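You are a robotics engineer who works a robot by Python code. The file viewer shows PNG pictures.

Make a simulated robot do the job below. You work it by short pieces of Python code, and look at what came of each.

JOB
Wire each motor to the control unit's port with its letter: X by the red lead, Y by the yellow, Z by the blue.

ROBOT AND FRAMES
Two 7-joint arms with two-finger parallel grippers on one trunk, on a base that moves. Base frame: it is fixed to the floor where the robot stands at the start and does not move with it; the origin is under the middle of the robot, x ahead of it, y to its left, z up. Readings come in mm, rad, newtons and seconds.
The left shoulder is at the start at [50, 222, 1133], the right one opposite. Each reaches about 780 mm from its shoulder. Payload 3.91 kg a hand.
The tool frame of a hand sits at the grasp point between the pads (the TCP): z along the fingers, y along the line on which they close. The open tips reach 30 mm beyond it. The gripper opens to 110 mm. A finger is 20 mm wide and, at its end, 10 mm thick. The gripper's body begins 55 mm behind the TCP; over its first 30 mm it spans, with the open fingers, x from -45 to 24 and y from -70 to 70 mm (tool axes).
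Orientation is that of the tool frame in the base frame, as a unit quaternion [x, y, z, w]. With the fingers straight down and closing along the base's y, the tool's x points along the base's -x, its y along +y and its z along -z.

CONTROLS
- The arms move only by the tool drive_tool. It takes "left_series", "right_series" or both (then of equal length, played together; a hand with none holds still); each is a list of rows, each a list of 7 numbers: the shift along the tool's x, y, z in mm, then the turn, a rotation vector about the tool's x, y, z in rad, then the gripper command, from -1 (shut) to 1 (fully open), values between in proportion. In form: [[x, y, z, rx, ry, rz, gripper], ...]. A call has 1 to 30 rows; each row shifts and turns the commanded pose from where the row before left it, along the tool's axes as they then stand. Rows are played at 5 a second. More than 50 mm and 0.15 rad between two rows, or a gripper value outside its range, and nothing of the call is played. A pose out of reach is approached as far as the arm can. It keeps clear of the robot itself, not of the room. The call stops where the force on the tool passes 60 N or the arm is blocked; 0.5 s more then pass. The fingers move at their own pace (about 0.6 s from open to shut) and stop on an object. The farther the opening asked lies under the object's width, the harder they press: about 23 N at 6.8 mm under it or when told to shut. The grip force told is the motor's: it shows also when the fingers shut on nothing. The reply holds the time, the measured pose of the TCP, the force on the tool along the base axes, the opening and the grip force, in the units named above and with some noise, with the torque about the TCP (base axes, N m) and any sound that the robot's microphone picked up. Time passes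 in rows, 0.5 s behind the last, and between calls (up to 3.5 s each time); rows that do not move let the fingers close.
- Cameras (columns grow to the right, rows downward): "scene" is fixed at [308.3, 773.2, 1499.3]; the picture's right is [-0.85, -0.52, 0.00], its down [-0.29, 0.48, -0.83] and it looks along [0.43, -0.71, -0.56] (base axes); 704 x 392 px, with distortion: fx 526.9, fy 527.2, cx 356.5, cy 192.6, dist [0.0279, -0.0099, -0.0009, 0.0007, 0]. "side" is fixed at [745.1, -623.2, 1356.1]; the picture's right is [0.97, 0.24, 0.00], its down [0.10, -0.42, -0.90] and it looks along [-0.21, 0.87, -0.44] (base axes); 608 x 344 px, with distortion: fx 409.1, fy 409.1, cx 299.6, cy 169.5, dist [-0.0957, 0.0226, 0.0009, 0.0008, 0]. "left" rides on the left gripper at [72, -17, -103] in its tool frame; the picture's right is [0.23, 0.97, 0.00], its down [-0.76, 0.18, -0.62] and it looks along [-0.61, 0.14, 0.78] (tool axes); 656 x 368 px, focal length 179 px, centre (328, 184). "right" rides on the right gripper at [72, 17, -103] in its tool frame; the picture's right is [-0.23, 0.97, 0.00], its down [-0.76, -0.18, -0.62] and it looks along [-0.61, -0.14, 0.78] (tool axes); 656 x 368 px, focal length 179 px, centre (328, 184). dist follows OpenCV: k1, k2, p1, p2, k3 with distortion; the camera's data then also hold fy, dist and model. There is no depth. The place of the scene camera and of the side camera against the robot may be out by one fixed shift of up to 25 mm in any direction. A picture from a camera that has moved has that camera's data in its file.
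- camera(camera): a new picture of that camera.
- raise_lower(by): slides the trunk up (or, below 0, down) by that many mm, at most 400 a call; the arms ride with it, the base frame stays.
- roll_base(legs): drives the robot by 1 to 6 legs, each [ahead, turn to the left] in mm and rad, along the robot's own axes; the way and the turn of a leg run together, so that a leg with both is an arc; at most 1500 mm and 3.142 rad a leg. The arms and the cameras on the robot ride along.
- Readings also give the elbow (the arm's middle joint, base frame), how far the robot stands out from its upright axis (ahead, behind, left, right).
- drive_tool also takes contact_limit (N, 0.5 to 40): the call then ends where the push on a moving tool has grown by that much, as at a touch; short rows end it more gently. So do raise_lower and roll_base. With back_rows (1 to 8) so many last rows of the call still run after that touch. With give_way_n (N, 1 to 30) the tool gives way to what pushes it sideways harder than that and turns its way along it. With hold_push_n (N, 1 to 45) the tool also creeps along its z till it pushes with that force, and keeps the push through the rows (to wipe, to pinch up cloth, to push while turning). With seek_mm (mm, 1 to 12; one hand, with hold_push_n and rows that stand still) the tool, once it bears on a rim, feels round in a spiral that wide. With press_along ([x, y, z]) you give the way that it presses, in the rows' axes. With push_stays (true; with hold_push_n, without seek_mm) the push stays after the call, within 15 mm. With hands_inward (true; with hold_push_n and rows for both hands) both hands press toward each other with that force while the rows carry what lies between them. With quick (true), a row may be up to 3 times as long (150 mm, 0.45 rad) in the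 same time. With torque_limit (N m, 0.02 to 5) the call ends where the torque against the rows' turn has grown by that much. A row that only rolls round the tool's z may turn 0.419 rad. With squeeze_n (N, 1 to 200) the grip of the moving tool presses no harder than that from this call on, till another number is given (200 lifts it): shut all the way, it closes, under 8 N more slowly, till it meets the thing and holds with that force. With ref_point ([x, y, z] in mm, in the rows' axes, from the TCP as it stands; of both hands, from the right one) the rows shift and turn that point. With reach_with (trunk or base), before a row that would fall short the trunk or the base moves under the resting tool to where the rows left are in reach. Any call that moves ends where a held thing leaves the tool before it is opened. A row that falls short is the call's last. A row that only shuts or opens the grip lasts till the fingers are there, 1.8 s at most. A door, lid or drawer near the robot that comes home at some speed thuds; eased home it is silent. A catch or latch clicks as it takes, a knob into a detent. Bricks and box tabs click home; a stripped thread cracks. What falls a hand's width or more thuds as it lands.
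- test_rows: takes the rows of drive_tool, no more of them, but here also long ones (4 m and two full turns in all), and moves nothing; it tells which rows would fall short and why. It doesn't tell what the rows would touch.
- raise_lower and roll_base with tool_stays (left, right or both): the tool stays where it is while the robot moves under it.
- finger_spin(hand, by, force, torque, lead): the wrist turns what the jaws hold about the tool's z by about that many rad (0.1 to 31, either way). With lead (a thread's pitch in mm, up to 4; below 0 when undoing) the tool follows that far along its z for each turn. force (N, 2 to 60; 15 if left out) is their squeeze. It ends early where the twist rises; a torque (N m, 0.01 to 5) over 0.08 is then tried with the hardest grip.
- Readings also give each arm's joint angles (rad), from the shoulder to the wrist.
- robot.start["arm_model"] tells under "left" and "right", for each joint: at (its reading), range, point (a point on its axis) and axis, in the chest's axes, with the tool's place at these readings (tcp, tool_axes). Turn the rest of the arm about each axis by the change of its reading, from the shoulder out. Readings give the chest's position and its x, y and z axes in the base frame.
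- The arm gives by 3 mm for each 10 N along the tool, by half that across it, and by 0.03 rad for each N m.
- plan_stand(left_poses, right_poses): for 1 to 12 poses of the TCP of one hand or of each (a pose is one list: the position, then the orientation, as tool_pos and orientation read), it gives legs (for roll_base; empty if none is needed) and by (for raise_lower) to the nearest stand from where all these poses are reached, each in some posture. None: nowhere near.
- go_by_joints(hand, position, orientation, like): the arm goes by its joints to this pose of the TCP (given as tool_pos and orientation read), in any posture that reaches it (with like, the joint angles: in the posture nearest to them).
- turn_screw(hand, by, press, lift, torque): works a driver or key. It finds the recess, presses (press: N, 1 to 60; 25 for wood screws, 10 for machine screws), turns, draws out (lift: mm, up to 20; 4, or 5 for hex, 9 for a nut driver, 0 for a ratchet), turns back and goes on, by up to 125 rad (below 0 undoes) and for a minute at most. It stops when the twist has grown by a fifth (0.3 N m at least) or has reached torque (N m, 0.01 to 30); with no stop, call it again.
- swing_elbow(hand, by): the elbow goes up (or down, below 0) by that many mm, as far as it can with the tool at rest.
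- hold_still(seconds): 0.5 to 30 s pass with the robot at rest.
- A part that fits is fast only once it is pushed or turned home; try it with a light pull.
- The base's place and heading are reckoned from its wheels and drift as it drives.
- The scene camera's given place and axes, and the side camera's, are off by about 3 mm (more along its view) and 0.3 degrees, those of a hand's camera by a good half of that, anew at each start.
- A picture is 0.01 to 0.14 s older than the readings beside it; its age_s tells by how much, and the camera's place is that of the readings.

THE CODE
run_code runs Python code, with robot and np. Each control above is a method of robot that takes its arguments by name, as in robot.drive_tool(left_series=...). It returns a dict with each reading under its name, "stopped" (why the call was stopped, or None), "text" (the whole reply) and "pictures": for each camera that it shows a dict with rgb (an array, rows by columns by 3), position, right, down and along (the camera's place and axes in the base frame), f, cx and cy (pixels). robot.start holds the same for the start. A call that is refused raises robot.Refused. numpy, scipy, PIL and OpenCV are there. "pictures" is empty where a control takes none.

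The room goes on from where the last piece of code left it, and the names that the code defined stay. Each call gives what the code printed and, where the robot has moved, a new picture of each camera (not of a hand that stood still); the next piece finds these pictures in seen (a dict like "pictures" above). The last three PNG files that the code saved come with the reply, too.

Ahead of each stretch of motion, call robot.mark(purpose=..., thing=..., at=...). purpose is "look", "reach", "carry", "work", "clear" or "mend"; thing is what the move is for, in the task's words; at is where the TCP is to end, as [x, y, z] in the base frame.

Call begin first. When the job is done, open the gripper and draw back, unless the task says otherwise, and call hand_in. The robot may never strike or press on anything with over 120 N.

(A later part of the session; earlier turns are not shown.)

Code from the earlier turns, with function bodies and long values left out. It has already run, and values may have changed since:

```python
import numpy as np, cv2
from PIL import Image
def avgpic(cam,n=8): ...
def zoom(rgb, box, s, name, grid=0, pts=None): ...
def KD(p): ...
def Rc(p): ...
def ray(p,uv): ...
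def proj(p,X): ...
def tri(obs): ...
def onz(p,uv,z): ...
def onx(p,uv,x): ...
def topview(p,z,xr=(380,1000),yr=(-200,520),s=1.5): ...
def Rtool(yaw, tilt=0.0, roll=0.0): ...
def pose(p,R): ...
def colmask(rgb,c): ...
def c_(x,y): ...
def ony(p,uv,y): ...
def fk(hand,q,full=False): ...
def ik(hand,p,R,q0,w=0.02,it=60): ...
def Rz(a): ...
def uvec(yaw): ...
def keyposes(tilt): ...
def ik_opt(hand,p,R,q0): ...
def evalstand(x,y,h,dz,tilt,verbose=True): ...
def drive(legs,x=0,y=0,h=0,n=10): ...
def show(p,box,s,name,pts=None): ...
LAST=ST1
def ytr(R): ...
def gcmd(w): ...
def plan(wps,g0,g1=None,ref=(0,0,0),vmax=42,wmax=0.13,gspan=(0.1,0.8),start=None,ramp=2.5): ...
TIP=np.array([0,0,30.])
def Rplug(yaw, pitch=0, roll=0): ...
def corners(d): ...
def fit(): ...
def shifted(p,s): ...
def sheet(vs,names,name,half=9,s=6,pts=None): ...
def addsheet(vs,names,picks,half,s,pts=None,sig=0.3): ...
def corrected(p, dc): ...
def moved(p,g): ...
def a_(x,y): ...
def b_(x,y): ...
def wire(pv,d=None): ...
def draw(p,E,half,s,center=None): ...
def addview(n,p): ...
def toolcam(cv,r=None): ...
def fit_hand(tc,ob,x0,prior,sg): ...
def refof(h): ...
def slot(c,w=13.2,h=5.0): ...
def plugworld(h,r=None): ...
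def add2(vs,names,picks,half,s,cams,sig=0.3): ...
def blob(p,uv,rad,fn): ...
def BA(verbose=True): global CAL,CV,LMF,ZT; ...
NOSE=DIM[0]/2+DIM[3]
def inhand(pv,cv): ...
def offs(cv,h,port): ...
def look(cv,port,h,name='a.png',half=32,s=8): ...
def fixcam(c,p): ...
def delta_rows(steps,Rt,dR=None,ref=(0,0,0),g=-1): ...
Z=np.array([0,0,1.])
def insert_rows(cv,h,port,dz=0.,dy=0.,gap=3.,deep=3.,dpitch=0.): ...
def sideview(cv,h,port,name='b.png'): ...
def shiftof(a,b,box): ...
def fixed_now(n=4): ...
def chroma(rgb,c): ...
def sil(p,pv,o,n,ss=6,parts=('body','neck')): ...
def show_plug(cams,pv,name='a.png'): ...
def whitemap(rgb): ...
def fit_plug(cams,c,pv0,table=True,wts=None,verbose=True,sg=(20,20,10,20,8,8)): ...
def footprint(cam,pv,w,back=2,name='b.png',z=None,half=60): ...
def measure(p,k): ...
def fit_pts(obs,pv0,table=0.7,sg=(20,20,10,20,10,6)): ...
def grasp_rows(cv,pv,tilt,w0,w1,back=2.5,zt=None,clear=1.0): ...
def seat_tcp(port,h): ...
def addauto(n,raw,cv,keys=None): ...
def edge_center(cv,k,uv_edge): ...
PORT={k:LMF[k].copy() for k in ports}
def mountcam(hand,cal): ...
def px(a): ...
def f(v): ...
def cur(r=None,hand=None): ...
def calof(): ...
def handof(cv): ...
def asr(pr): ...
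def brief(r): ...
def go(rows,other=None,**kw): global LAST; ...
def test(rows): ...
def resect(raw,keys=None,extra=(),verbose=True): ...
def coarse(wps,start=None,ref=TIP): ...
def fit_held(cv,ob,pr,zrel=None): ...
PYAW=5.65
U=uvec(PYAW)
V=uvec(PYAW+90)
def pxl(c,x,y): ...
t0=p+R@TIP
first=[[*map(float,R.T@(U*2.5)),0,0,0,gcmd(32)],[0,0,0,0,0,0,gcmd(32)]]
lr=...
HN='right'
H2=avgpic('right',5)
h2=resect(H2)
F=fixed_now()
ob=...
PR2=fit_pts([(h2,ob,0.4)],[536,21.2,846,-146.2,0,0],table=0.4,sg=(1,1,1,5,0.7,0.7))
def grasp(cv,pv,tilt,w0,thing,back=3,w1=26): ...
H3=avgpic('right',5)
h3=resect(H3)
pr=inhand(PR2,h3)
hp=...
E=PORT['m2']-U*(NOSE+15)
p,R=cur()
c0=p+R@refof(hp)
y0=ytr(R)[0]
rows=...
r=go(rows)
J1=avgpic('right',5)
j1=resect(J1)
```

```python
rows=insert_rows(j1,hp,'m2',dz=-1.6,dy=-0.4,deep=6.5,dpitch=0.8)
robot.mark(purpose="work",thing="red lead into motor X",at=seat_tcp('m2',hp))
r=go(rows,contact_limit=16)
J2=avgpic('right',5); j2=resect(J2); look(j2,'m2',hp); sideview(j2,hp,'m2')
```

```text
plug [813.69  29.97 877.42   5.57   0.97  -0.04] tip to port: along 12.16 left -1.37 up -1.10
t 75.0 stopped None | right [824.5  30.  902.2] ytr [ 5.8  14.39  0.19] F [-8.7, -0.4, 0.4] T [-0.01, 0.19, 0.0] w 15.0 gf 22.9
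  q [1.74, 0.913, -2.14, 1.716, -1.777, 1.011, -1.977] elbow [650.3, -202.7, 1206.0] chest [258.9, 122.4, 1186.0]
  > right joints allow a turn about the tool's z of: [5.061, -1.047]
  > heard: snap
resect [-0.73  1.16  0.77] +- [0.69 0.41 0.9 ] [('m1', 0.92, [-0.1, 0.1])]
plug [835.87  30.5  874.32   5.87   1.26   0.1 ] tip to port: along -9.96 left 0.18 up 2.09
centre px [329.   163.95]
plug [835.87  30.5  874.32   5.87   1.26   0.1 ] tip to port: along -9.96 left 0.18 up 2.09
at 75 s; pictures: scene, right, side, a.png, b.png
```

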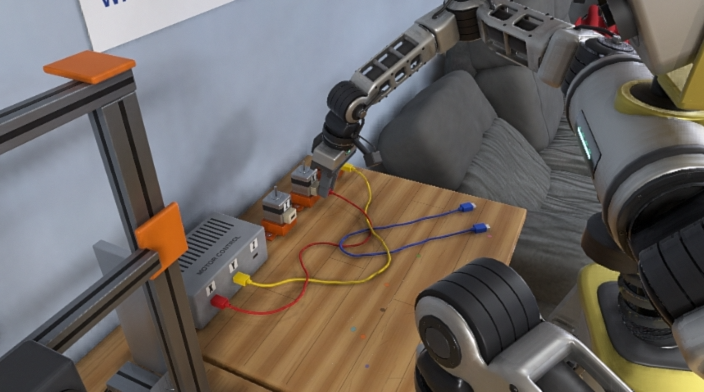

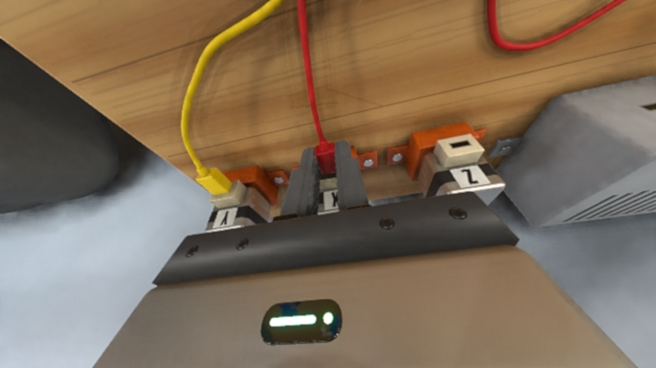

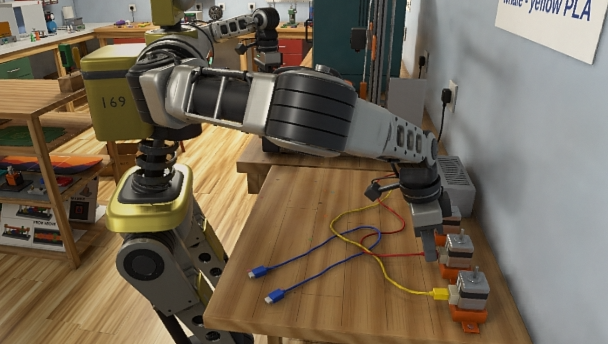

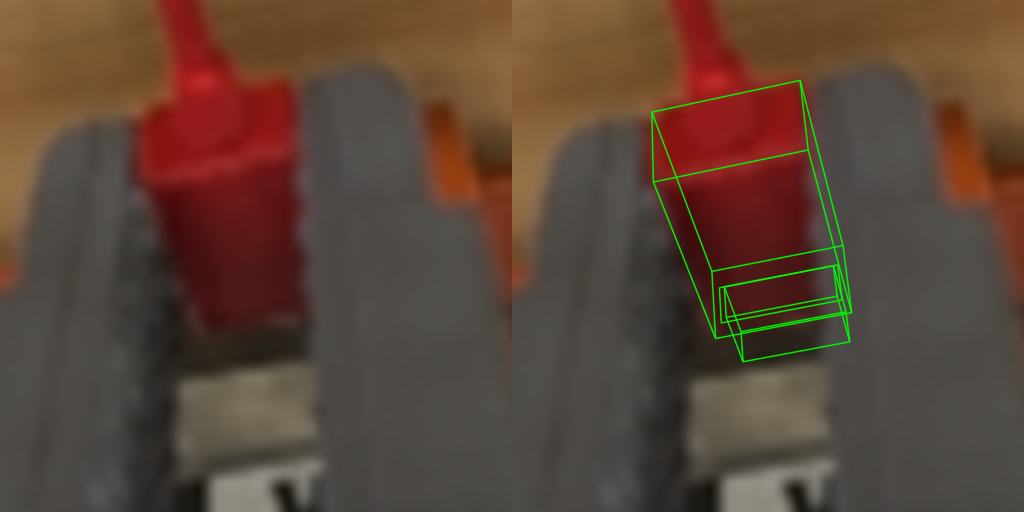

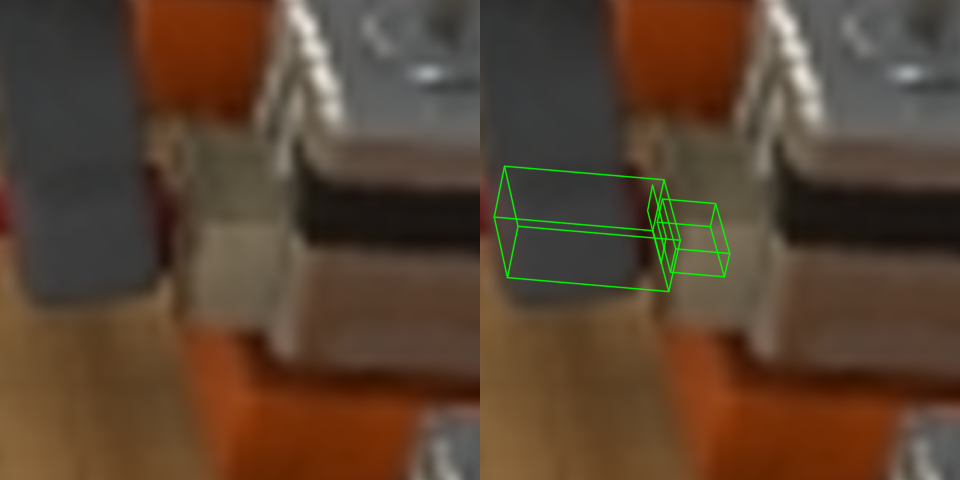

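```python
p,R=cur()
r=go(delta_rows([-U*2.0,-U*2.0,-U*1.5,np.zeros(3),np.zeros(3)],R))
J3=avgpic('right',3); print('socket shift',shiftof(J2,J3,(430,130,490,190)))
F=fixed_now()
Image.fromarray(np.hstack([topview(F['scene'],ZT+4,(440,900),(-180,420),1.3),topview(F['side'],ZT+4,(440,900),(-180,420),1.3)])).save('a.png')
zoom(F['scene']['rgb'],(280,180,440,300),7,'b.png',10)
zoom(F['side']['rgb'],(310,190,440,300),8,'c.png',10)
```

```text
t 76.1 stopped None | right [824.2  29.9 902. ] ytr [ 5.82 15.09  0.27] F [0.7, 0.7, 0.0] T [0.02, 0.0, 0.02] w 15.0 gf 22.7
  q [1.742, 0.92, -2.142, 1.73, -1.799, 1.005, -1.96] elbow [650.6, -206.0, 1207.8] chest [258.6, 122.9, 1184.7]
  > right joints allow a turn about the tool's z of: [5.061, -1.047]
socket shift [-0.27 -0.06]
at 76 s; pictures: scene, side, a.png, b.png, c.png
```

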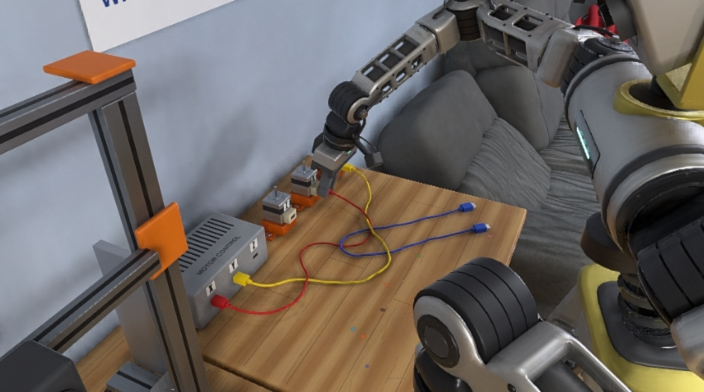

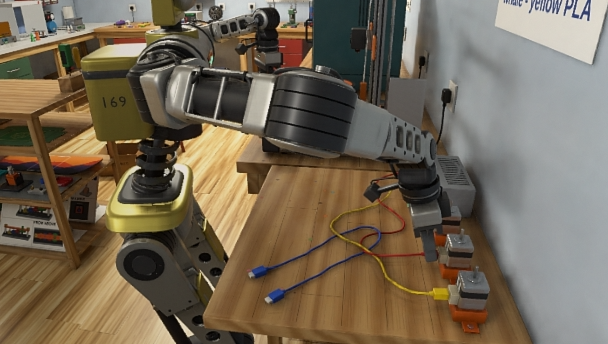

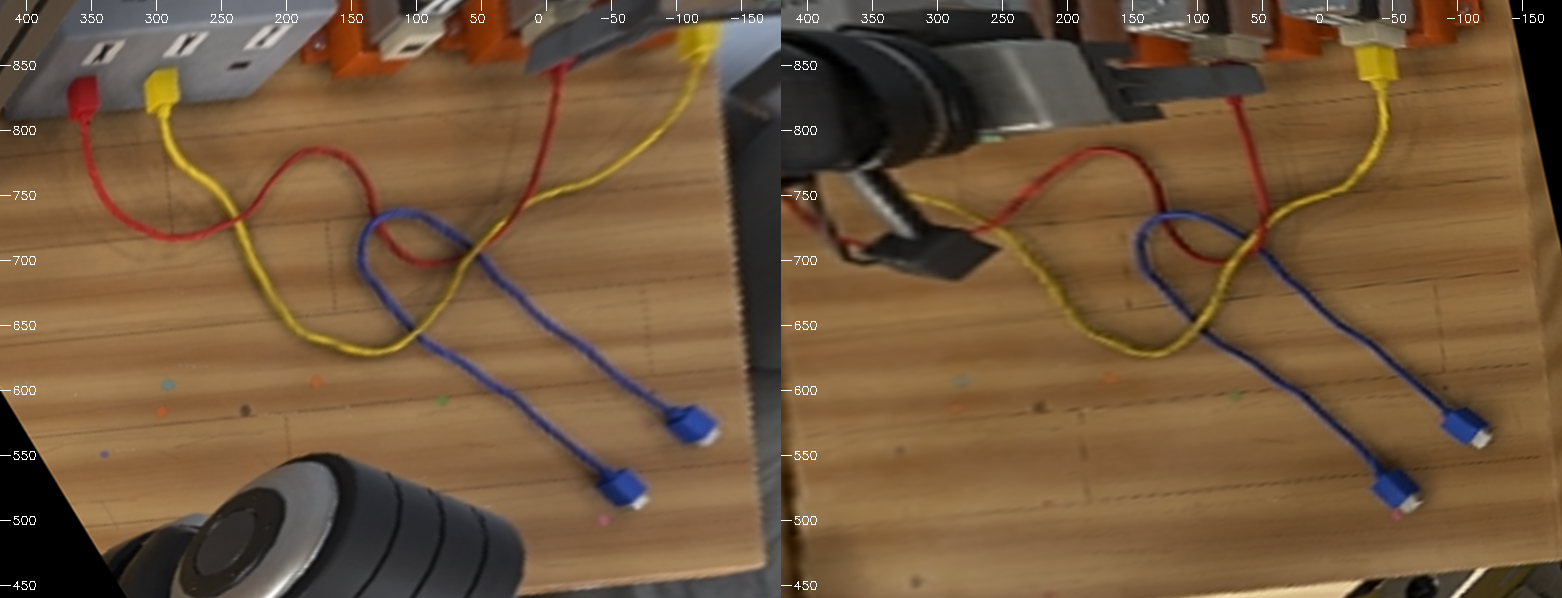

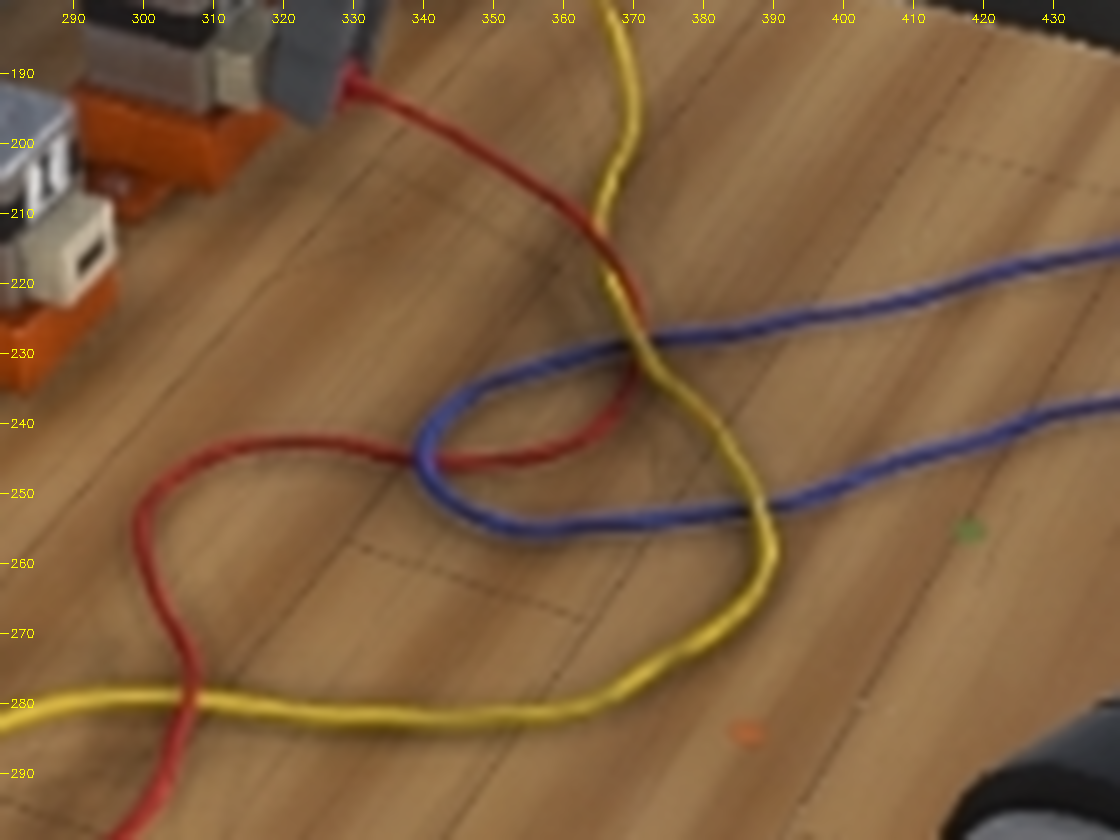

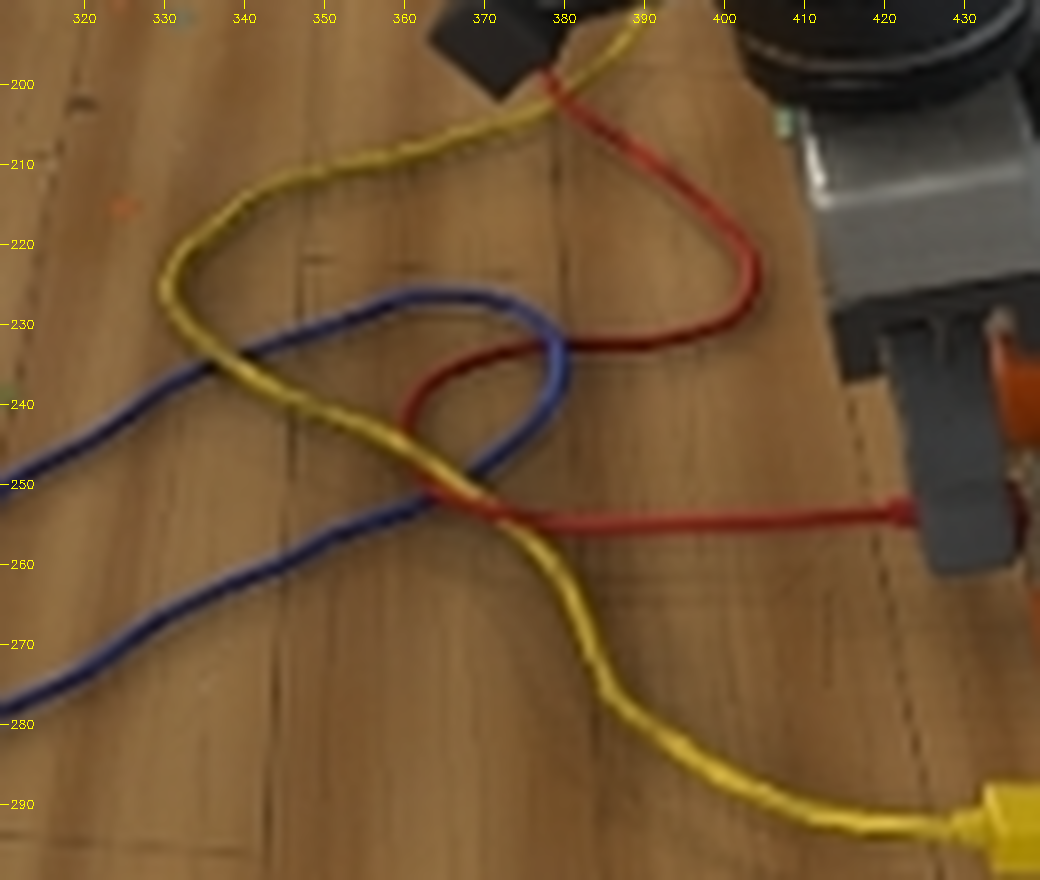

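```python
PB1=np.array([525.6,-54.5,846,-140.9,0,0]); PB2=np.array([573.4,-108.3,846,-128.9,0,0])
show_plug([F['scene'],F['side']],PB1,'a.png'); show_plug([F['scene'],F['side']],PB2,'b.png')
for tl in (14,18,22):
    W=[([800,28,930],5.5,15),([700,-20,935],-50,tl),([590,-45,910],-115,tl),(PB1[:3]+[8,6,36],-141,tl),(PB1[:3],-141,tl),(PB1[:3]+[8,0,28],-131,tl),([590,-30,900],-80,tl),([680,70,900],-20,tl),([800,133,876],5.6,tl)]
    test(coarse(W))
    q=np.array(LAST['right_joint angles']); Rb=np.array(LAST['chest axes']).T; C=np.array(LAST['chest position'])
    for w in W[:6]:
        R1=Rtool(w[1],w[2]); q,e,er,pts=ik('right',Rb.T@(np.array(w[0])-R1@TIP-C),Rb.T@R1,q); print(q,round(e,1))
```

```text
9 rows: right hand would fall short: row 4, 6, 7 (row 4: joint 4 at its end (1 is at the shoulder); short by 8.0 mm and 0.052 rad; another posture of the arm reaches the last pose; with reach_with the robot looks for a place from which the rows are in reach)
[ 1.89  1.01 -2.12  1.92 -1.76  1.16 -1.92] 0.0
[ 1.94  1.11 -2.13  2.23 -1.76  1.46 -0.77] 0.0
[ 1.85  1.2  -2.15  2.42 -1.64  1.51  0.44] 0.0
[ 1.61  1.29 -2.07  2.51 -1.73  1.44  0.93] 3.0
[ 1.51  1.28 -2.15  2.5  -1.9   1.36  0.96] 0.0
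[ 1.43  1.29 -1.92  2.51 -1.81  1.5   0.78] 4.1
9 rows: every row is in reach
[ 1.89  1.01 -2.12  1.92 -1.76  1.16 -1.92] 0.0
[ 1.92  1.06 -2.13  2.25 -1.81  1.51 -0.71] 0.0
[ 1.82  1.14 -2.13  2.38 -1.6   1.55  0.47] 0.0
[ 1.72  1.23 -2.19  2.48 -1.66  1.42  0.94] 0.0
[ 1.62  1.2  -2.25  2.45 -1.8   1.34  0.96] 0.0
[ 1.7   1.2  -2.22  2.49 -1.73  1.43  0.82] 0.0
9 rows: every row is in reach
[ 1.89  1.01 -2.12  1.92 -1.76  1.16 -1.92] 0.0
[ 1.91  1.01 -2.14  2.26 -1.85  1.55 -0.64] 0.0
[ 1.78  1.08 -2.11  2.34 -1.56  1.59  0.48] 0.0
[ 1.69  1.18 -2.16  2.43 -1.59  1.45  0.92] 0.0
[ 1.59  1.16 -2.22  2.4  -1.72  1.37  0.94] 0.0
[ 1.67  1.14 -2.19  2.44 -1.67  1.46  0.82] 0.0
at 76 s; pictures: scene, side, a.png, b.png
```

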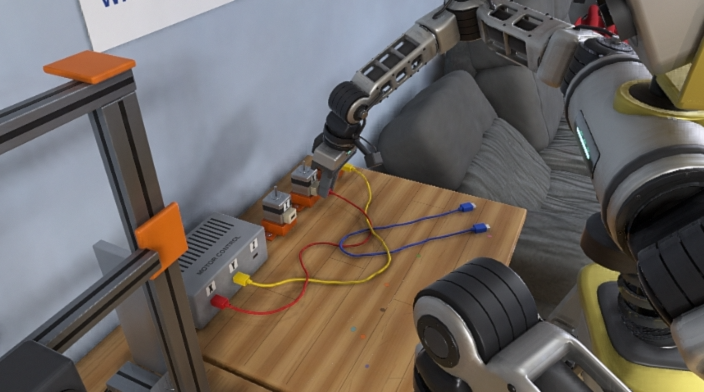

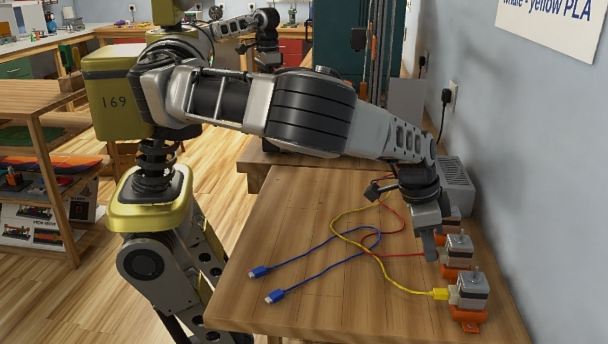

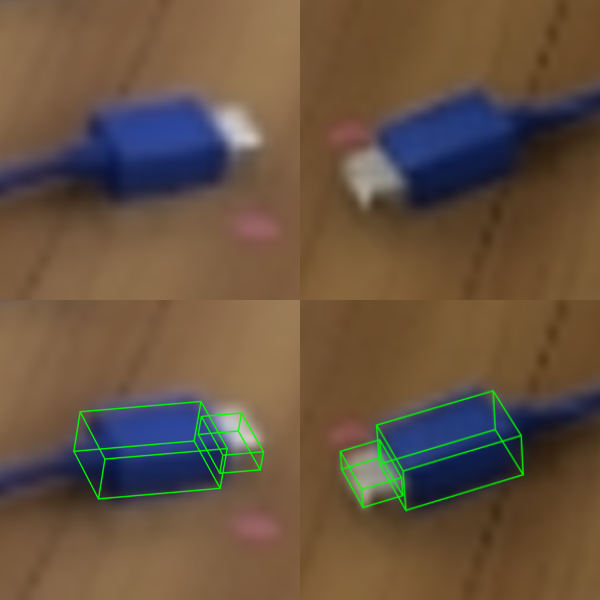

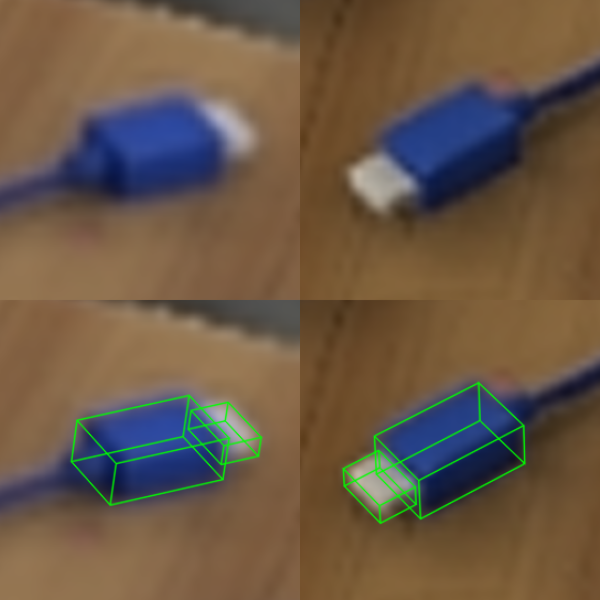

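```python
p,R=cur(); t0=p+R@TIP
robot.mark(purpose="reach",thing="blue lead's plug",at=[float(x) for x in PB1[:3]-Rtool(PB1[3],19)@TIP])
rows=[[0,0,0,0,0,0,gcmd(32)]]*2+plan([(t0+[-4,0,16],5.8,15.3),(t0+[-35,-5,52],-2,16),([700,-10,935],-48,19),([595,-35,912],-115,20),(PB1[:3]-uvec(PB1[3])*13+[0,0,34],PB1[3],20)],gcmd(32),ref=TIP,vmax=32,wmax=0.135,ramp=2.2)
test(rows); r=go(rows)
K1=avgpic('right',5); k1=resect(K1); F=fixed_now()
zoom(K1['rgb'],(280,90,380,170),10,'a.png',5)
zoom(F['side']['rgb'],(400,225,500,315),10,'b.png',10)
```

```text
24 rows: every row is in reach
t 81.6 stopped None | right [543.  -39.9 907.9] ytr [-140.71   20.29   -0.03] F [-0.4, -0.5, 0.4] T [0.0, 0.03, -0.03] w 31.9 gf 0.1
  q [1.662, 1.173, -2.162, 2.433, -1.646, 1.419, 0.935] elbow [611.7, -266.9, 1191.1] chest [259.0, 121.7, 1190.6]
  > right joints allow a turn about the tool's z of: [1.92, -3.84]
resect [0. 0. 0.] +- [0.9 0.9 0.9] []
at 82 s; pictures: scene, right, side, a.png, b.png
```

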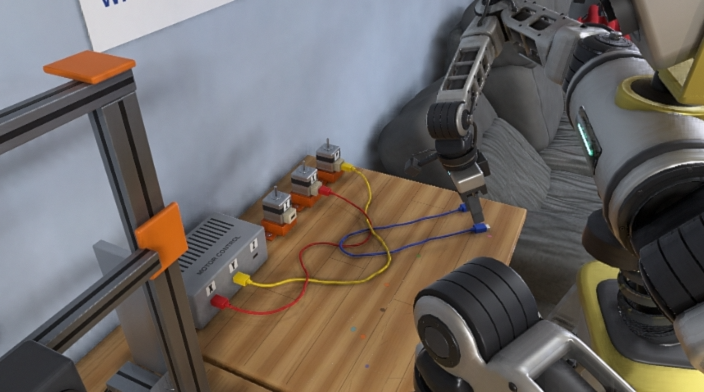

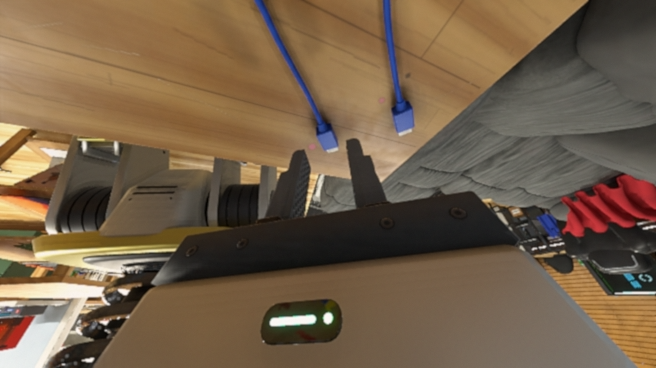

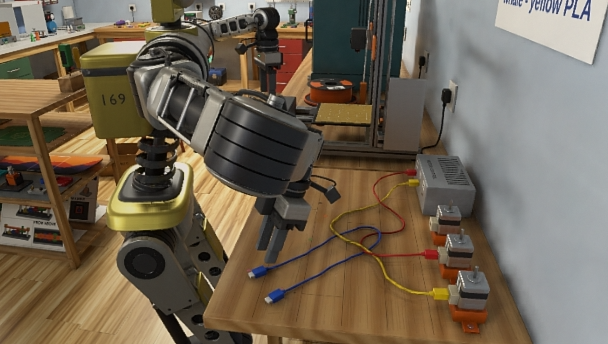

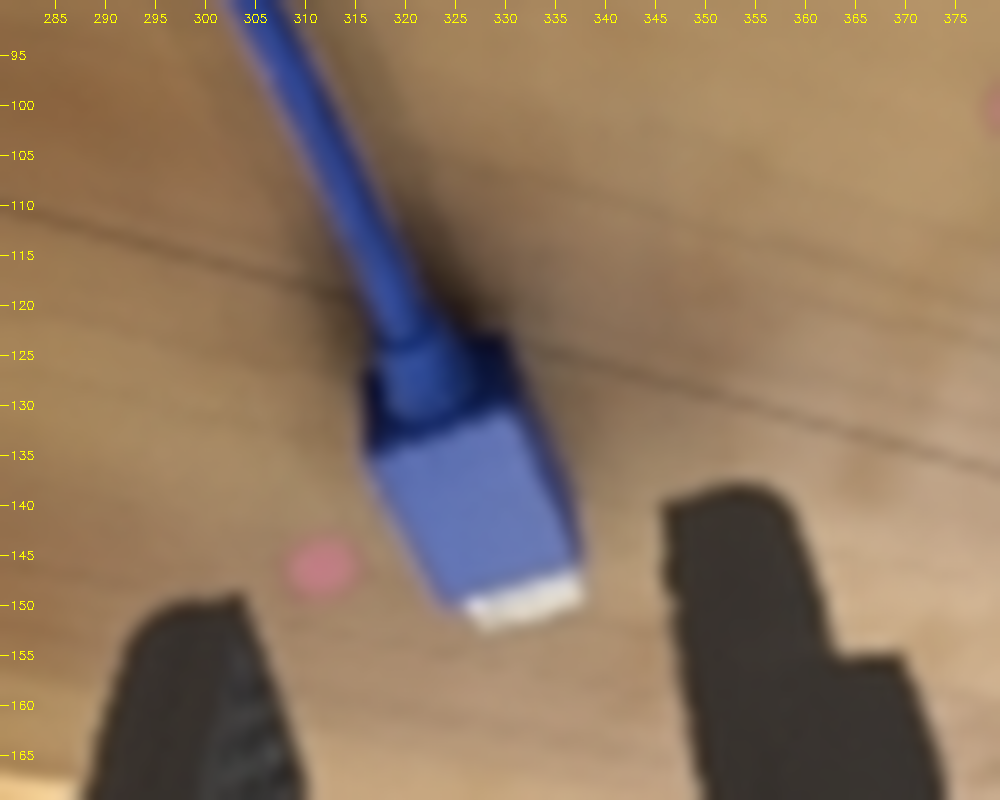

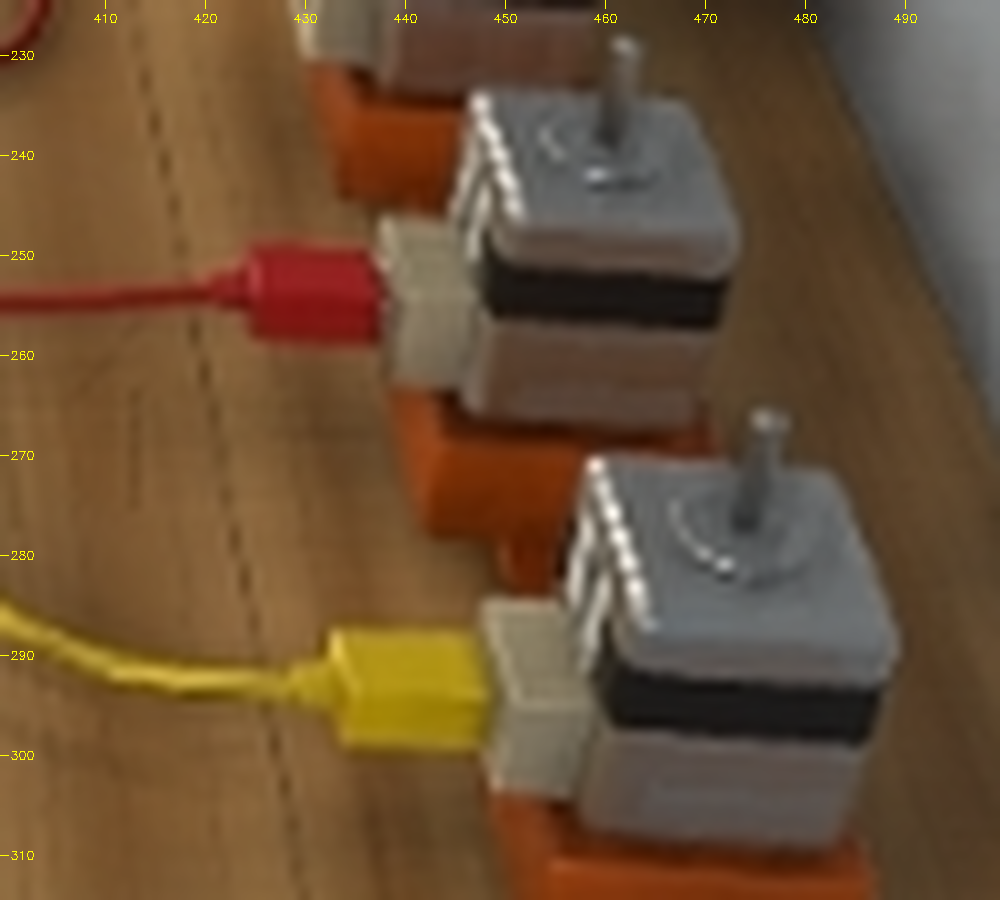

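```python
ob={'rrt':(316,135.5),'rlt':(330.7,130.3),'flt':(337.6,146),'frt':(323.5,150.6),'tr':(327.8,153),'tl':(338.3,149.8),'rrb':(315.7,127.2),'rlb':(330,122.3)}
PB1=fit_pts([(k1,ob,0.4)],PB1,table=0.4,sg=(1.5,1.5,1,5,0.7,3))
print(handof(k1)[0],cur()[0])
show_plug([F['scene'],F['side'],k1],PB1,'c.png')
```

```text
plug [ 524.08  -55.41  845.62 -134.93    1.42   -0.16] +- [0.36 0.25 0.39 0.59 0.54 1.21] max res 2.2 last -0.3
[544.18 -40.59 908.45] [543.  -39.9 907.9]
at 82 s; pictures: c.png
```

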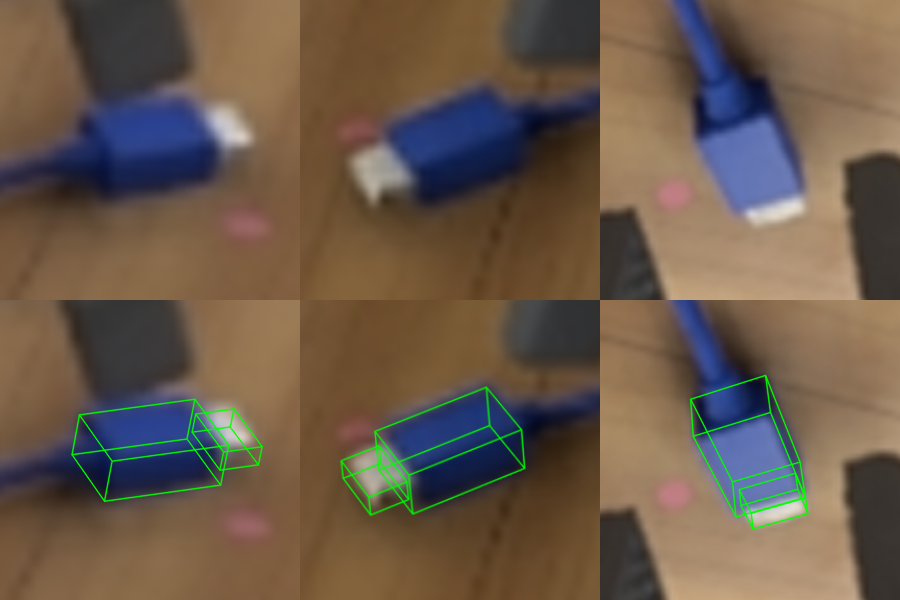

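```python
PB1[3]=-136.0
r=grasp(k1,PB1,19,32,"blue lead's plug",back=3)
K2=avgpic('right',5); k2=resect(K2,keys=['green','pink'])
zoom(K2['rgb'],(290,125,370,190),12,'a.png',5)
pr=inhand(PB1,k2); print('from the table',pr, 'low corner',handof(k2)[0]+handof(k2)[1]@[10,0,30],cur()[0]+cur()[1]@[10,0,30])
```

```text
t 85.0 stopped None | right [534.1 -46.1 873.8] ytr [-136.39   18.83    0.28] F [0.0, -0.2, 0.3] T [-0.01, 0.02, 0.02] w 14.8 gf 23.3
  q [1.475, 1.169, -2.124, 2.429, -1.833, 1.395, 0.916] elbow [606.7, -266.6, 1166.1] chest [259.8, 121.9, 1190.0]
  > right joints allow a turn about the tool's z of: [2.094, -3.84]
  > a touch in row 7; it went on from row 8
resect [0. 0. 0.] +- [0.9 0.9 0.9] []
from the table [  2.11  -0.23 -29.23   0.16  20.21  -0.36] low corner [532.35 -47.83 840.98] [534.05 -46.36 842.18]
at 85 s; pictures: scene, right, side, a.png
```

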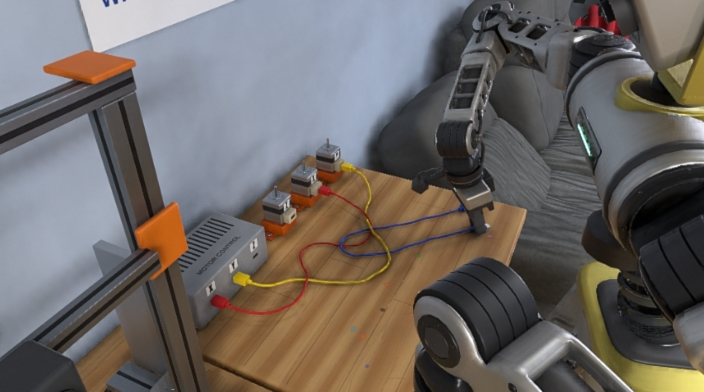

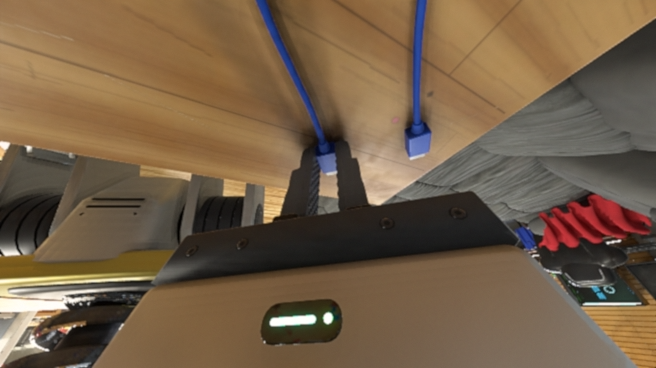

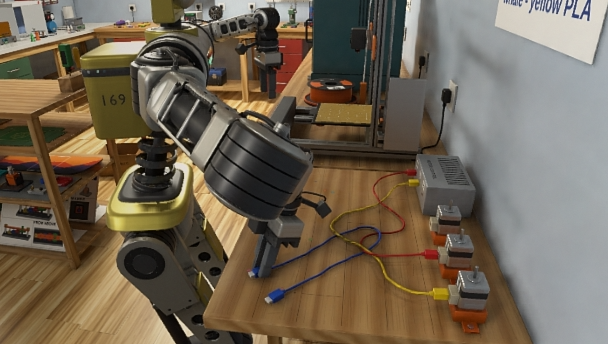

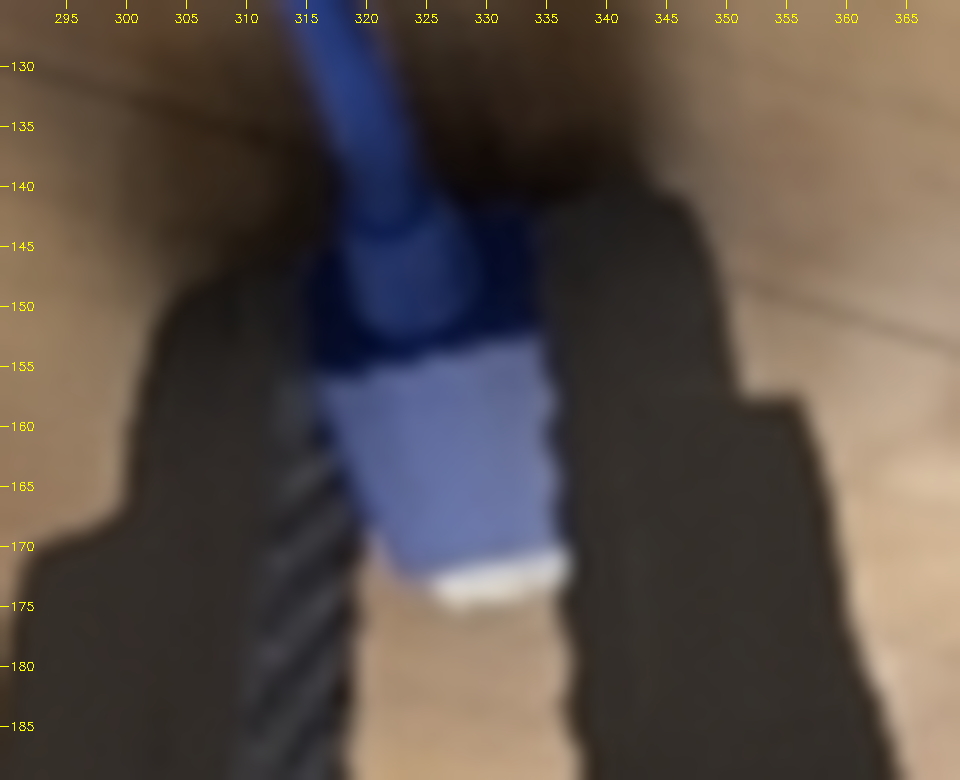

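```python
hp=fit_held(k2,{'rrt':(315.4,156.2),'frt':(322.5,173.4),'tr':(326.3,175.5),'rrb':(314.8,146)},np.array([3.3,-1,-28.8,0,19.5,0]),zrel=(19,-26.6))
E=PORT['m1']-U*(NOSE+16)-Z*1.5
p,R=cur(); c0=p+R@refof(hp); y0=ytr(R)[0]; tl=hp[4]-1
rows=plan([(c0+[10,2,26],y0+9,20),([600,-22,900],-82,20),([680,75,902],-22,tl),([755,126,886],3,tl),(E,PYAW,tl)],-1,ref=refof(hp),vmax=24,wmax=0.13,ramp=2.2)
test(rows)
robot.mark(purpose="carry",thing="blue lead to motor Z",at=seat_tcp('m1',hp))
r=go(rows)
M1=avgpic('right',5); m1=resect(M1)
look(m1,'m1',hp); sideview(m1,hp,'m1')
```

```text
held [  3.86  -0.73 -29.37  -0.02  20.35   0.01] [0.41 0.2  0.6  0.28 0.78 0.3 ] [-0.33 -0.91  0.76 -0.14 -0.51  0.11 -0.09  0.91  0.17]
23 rows: every row is in reach
t 90.1 stopped None | right [784.5 133.4 898.5] ytr [ 5.62 19.61  0.19] F [-0.4, 0.3, -0.1] T [-0.01, 0.02, -0.01] w 14.8 gf 22.7
  q [1.662, 0.648, -2.086, 1.768, -1.972, 1.072, -1.574] elbow [677.8, -128.4, 1204.7] chest [258.6, 121.7, 1195.0]
  > right joints allow a turn about the tool's z of: [5.411, -1.396]
resect [-1.09  0.86 -2.88] +- [1.23 0.37 0.88] [('cX', 0.85, [0.6, 0.2]), ('cZ', 0.89, [-3.3, -0.1])]
plug [795.08 133.66 874.72   5.75   0.84   0.17] tip to port: along 20.28 left -1.55 up 1.78
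centre px [331.67 173.31]
plug [795.08 133.66 874.72   5.75   0.84   0.17] tip to port: along 20.28 left -1.55 up 1.78
at 90 s; pictures: scene, right, side, a.png, b.png
```

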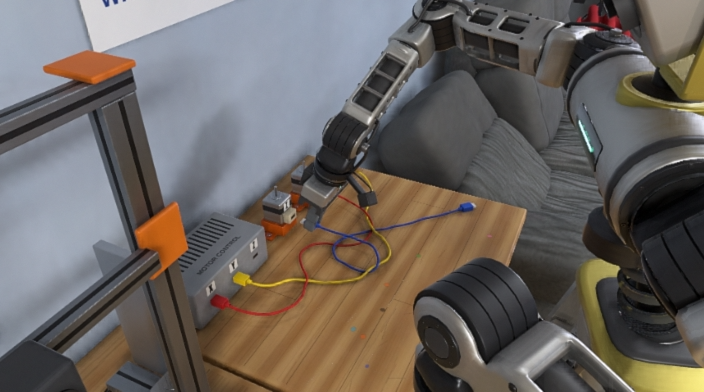

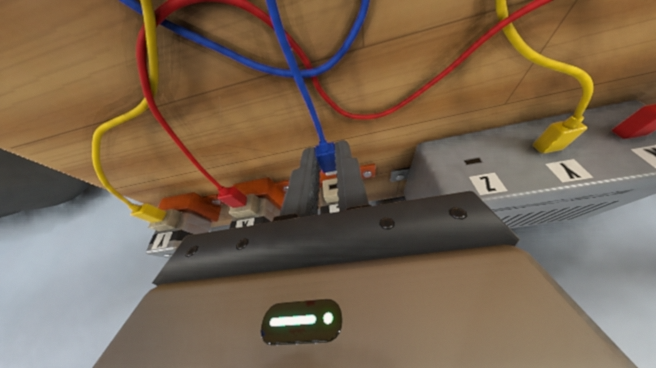

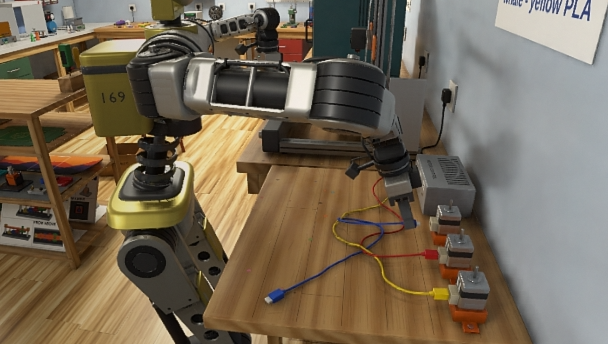

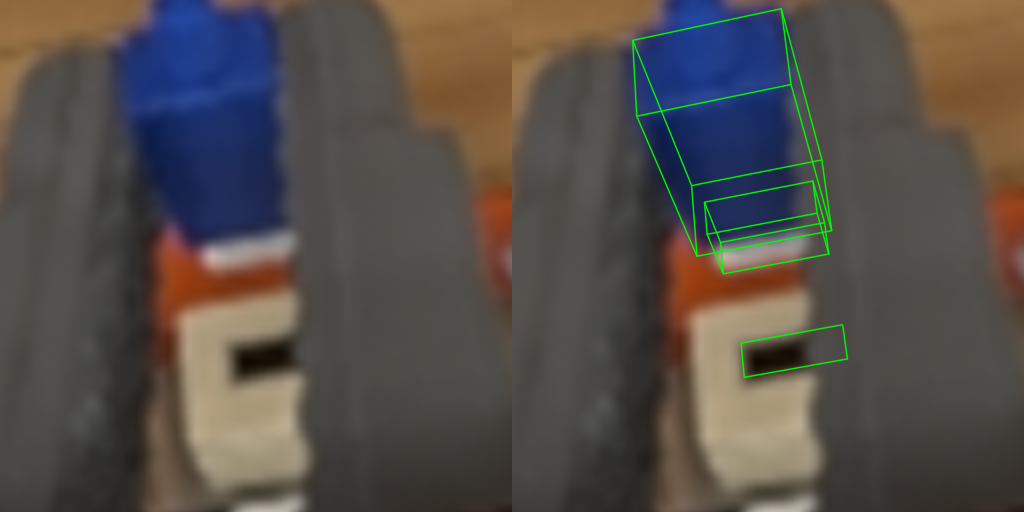

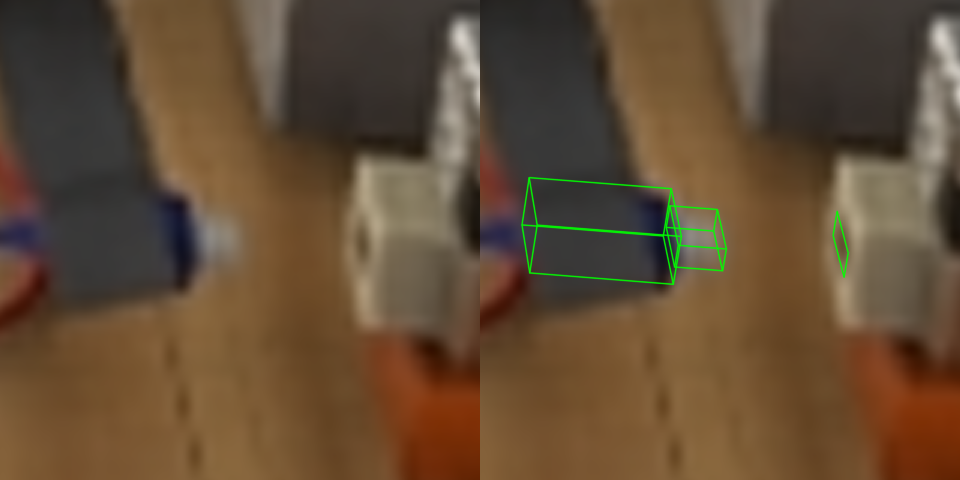

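```python
c=(331.67,173.31)
m1=resect(M1,keys=['cZ'],extra=[('m1r',LMF['m1']-V*6.7,pxl(c,233,365))]*2)
look(m1,'m1',hp); sideview(m1,hp,'m1')
s=fixcam('scene',avgpic('scene',5)); pw,tip=offs(m1,hp,'m1')
Image.fromarray(np.hstack([draw(s,E_,20,12,tip) for E_ in ([],wire(pw)+slot(PORT['m1']))])).save('c.png')
```

```text
resect [-1.25  0.25  0.35] +- [0.3  0.26 0.46] [('cZ', 0.89, [-0.0, 0.1]), ('m1r', 1.0, [-0.0, -0.0]), ('m1r', 1.0, [-0.0, -0.0])]
plug [797.46 133.28 872.46   5.72   0.85   0.13] tip to port: along 17.95 left -0.93 up 4.04
centre px [331.87 173.53]
plug [797.46 133.28 872.46   5.72   0.85   0.13] tip to port: along 17.95 left -0.93 up 4.04
plug [797.46 133.28 872.46   5.72   0.85   0.13] tip to port: along 17.95 left -0.93 up 4.04
at 90 s; pictures: a.png, b.png, c.png
```

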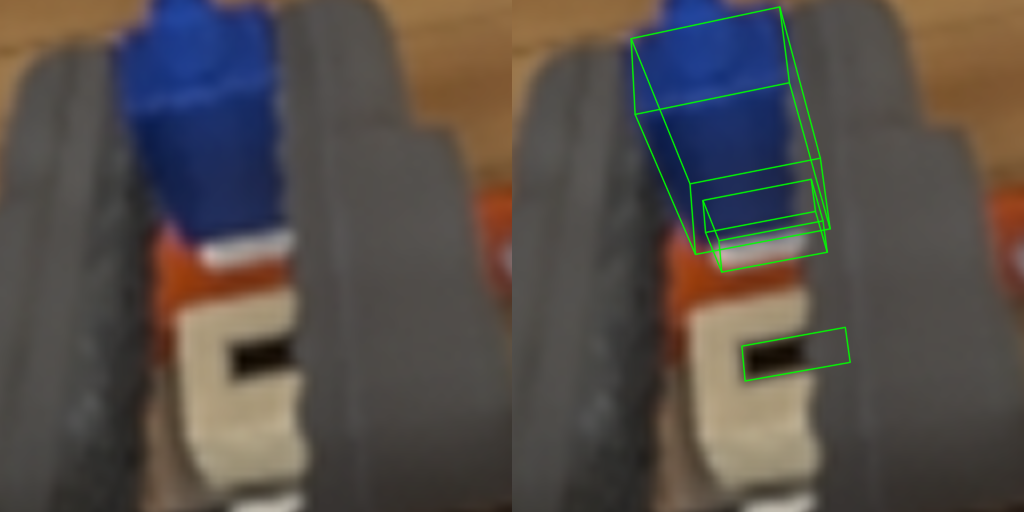

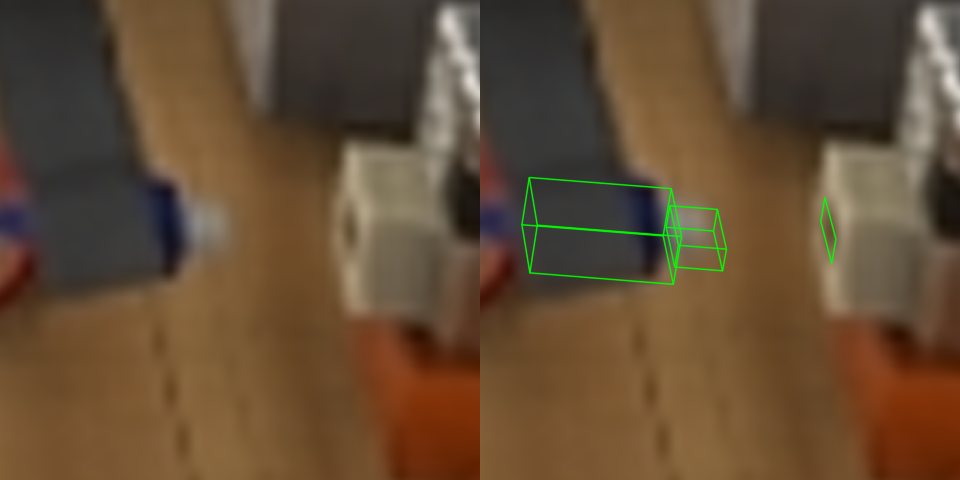

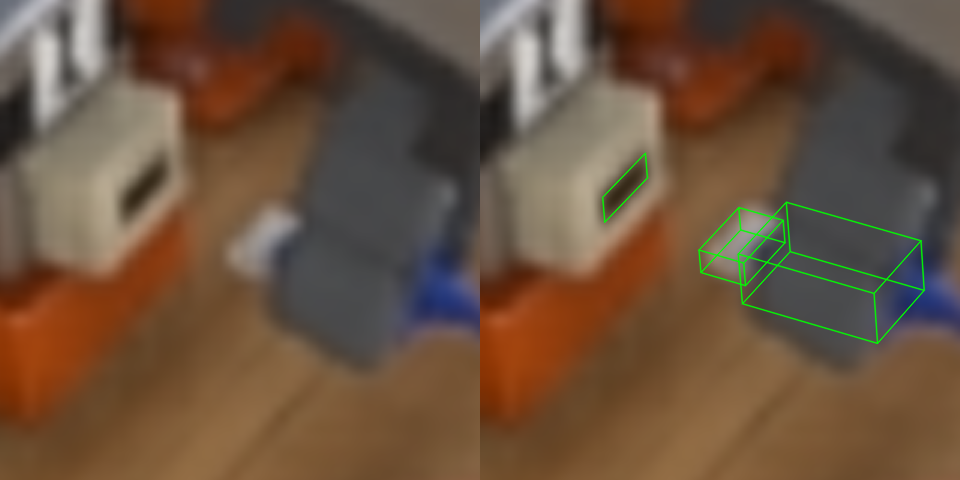

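```python
rows=insert_rows(m1,hp,'m1',dz=-2.0,dy=-0.3,deep=6.8,dpitch=0.8)
robot.mark(purpose="work",thing="blue lead into motor Z",at=seat_tcp('m1',hp))
r=go(rows,contact_limit=16)
M2=avgpic('right',5); m2=resect(M2,keys=['cZ']); look(m2,'m1',hp); sideview(m2,hp,'m1')
```

```text
plug [797.46 133.28 872.46   5.72   0.85   0.13] tip to port: along 17.95 left -0.93 up 4.04
t 93.2 stopped None | right [812.8 135.3 901.5] ytr [ 5.47 18.91  0.02] F [-8.7, -1.7, 2.4] T [-0.08, 0.19, -0.02] w 14.8 gf 23.1
  q [1.651, 0.627, -2.065, 1.644, -1.897, 1.052, -1.695] elbow [681.0, -124.5, 1204.0] chest [257.2, 121.9, 1194.0]
  > right joints allow a turn about the tool's z of: [4.887, -1.396]
  > heard: snap
resect [-0.77 -0.09  0.64] +- [0.74 0.39 0.8 ] [('cZ', 0.87, [-0.1, -0.0])]
plug [825.39 134.91 874.81   5.56   1.46   0.17] tip to port: along -10.00 left 0.25 up 1.91
centre px [329.27 163.28]
plug [825.39 134.91 874.81   5.56   1.46   0.17] tip to port: along -10.00 left 0.25 up 1.91
at 93 s; pictures: scene, right, side, a.png, b.png
```

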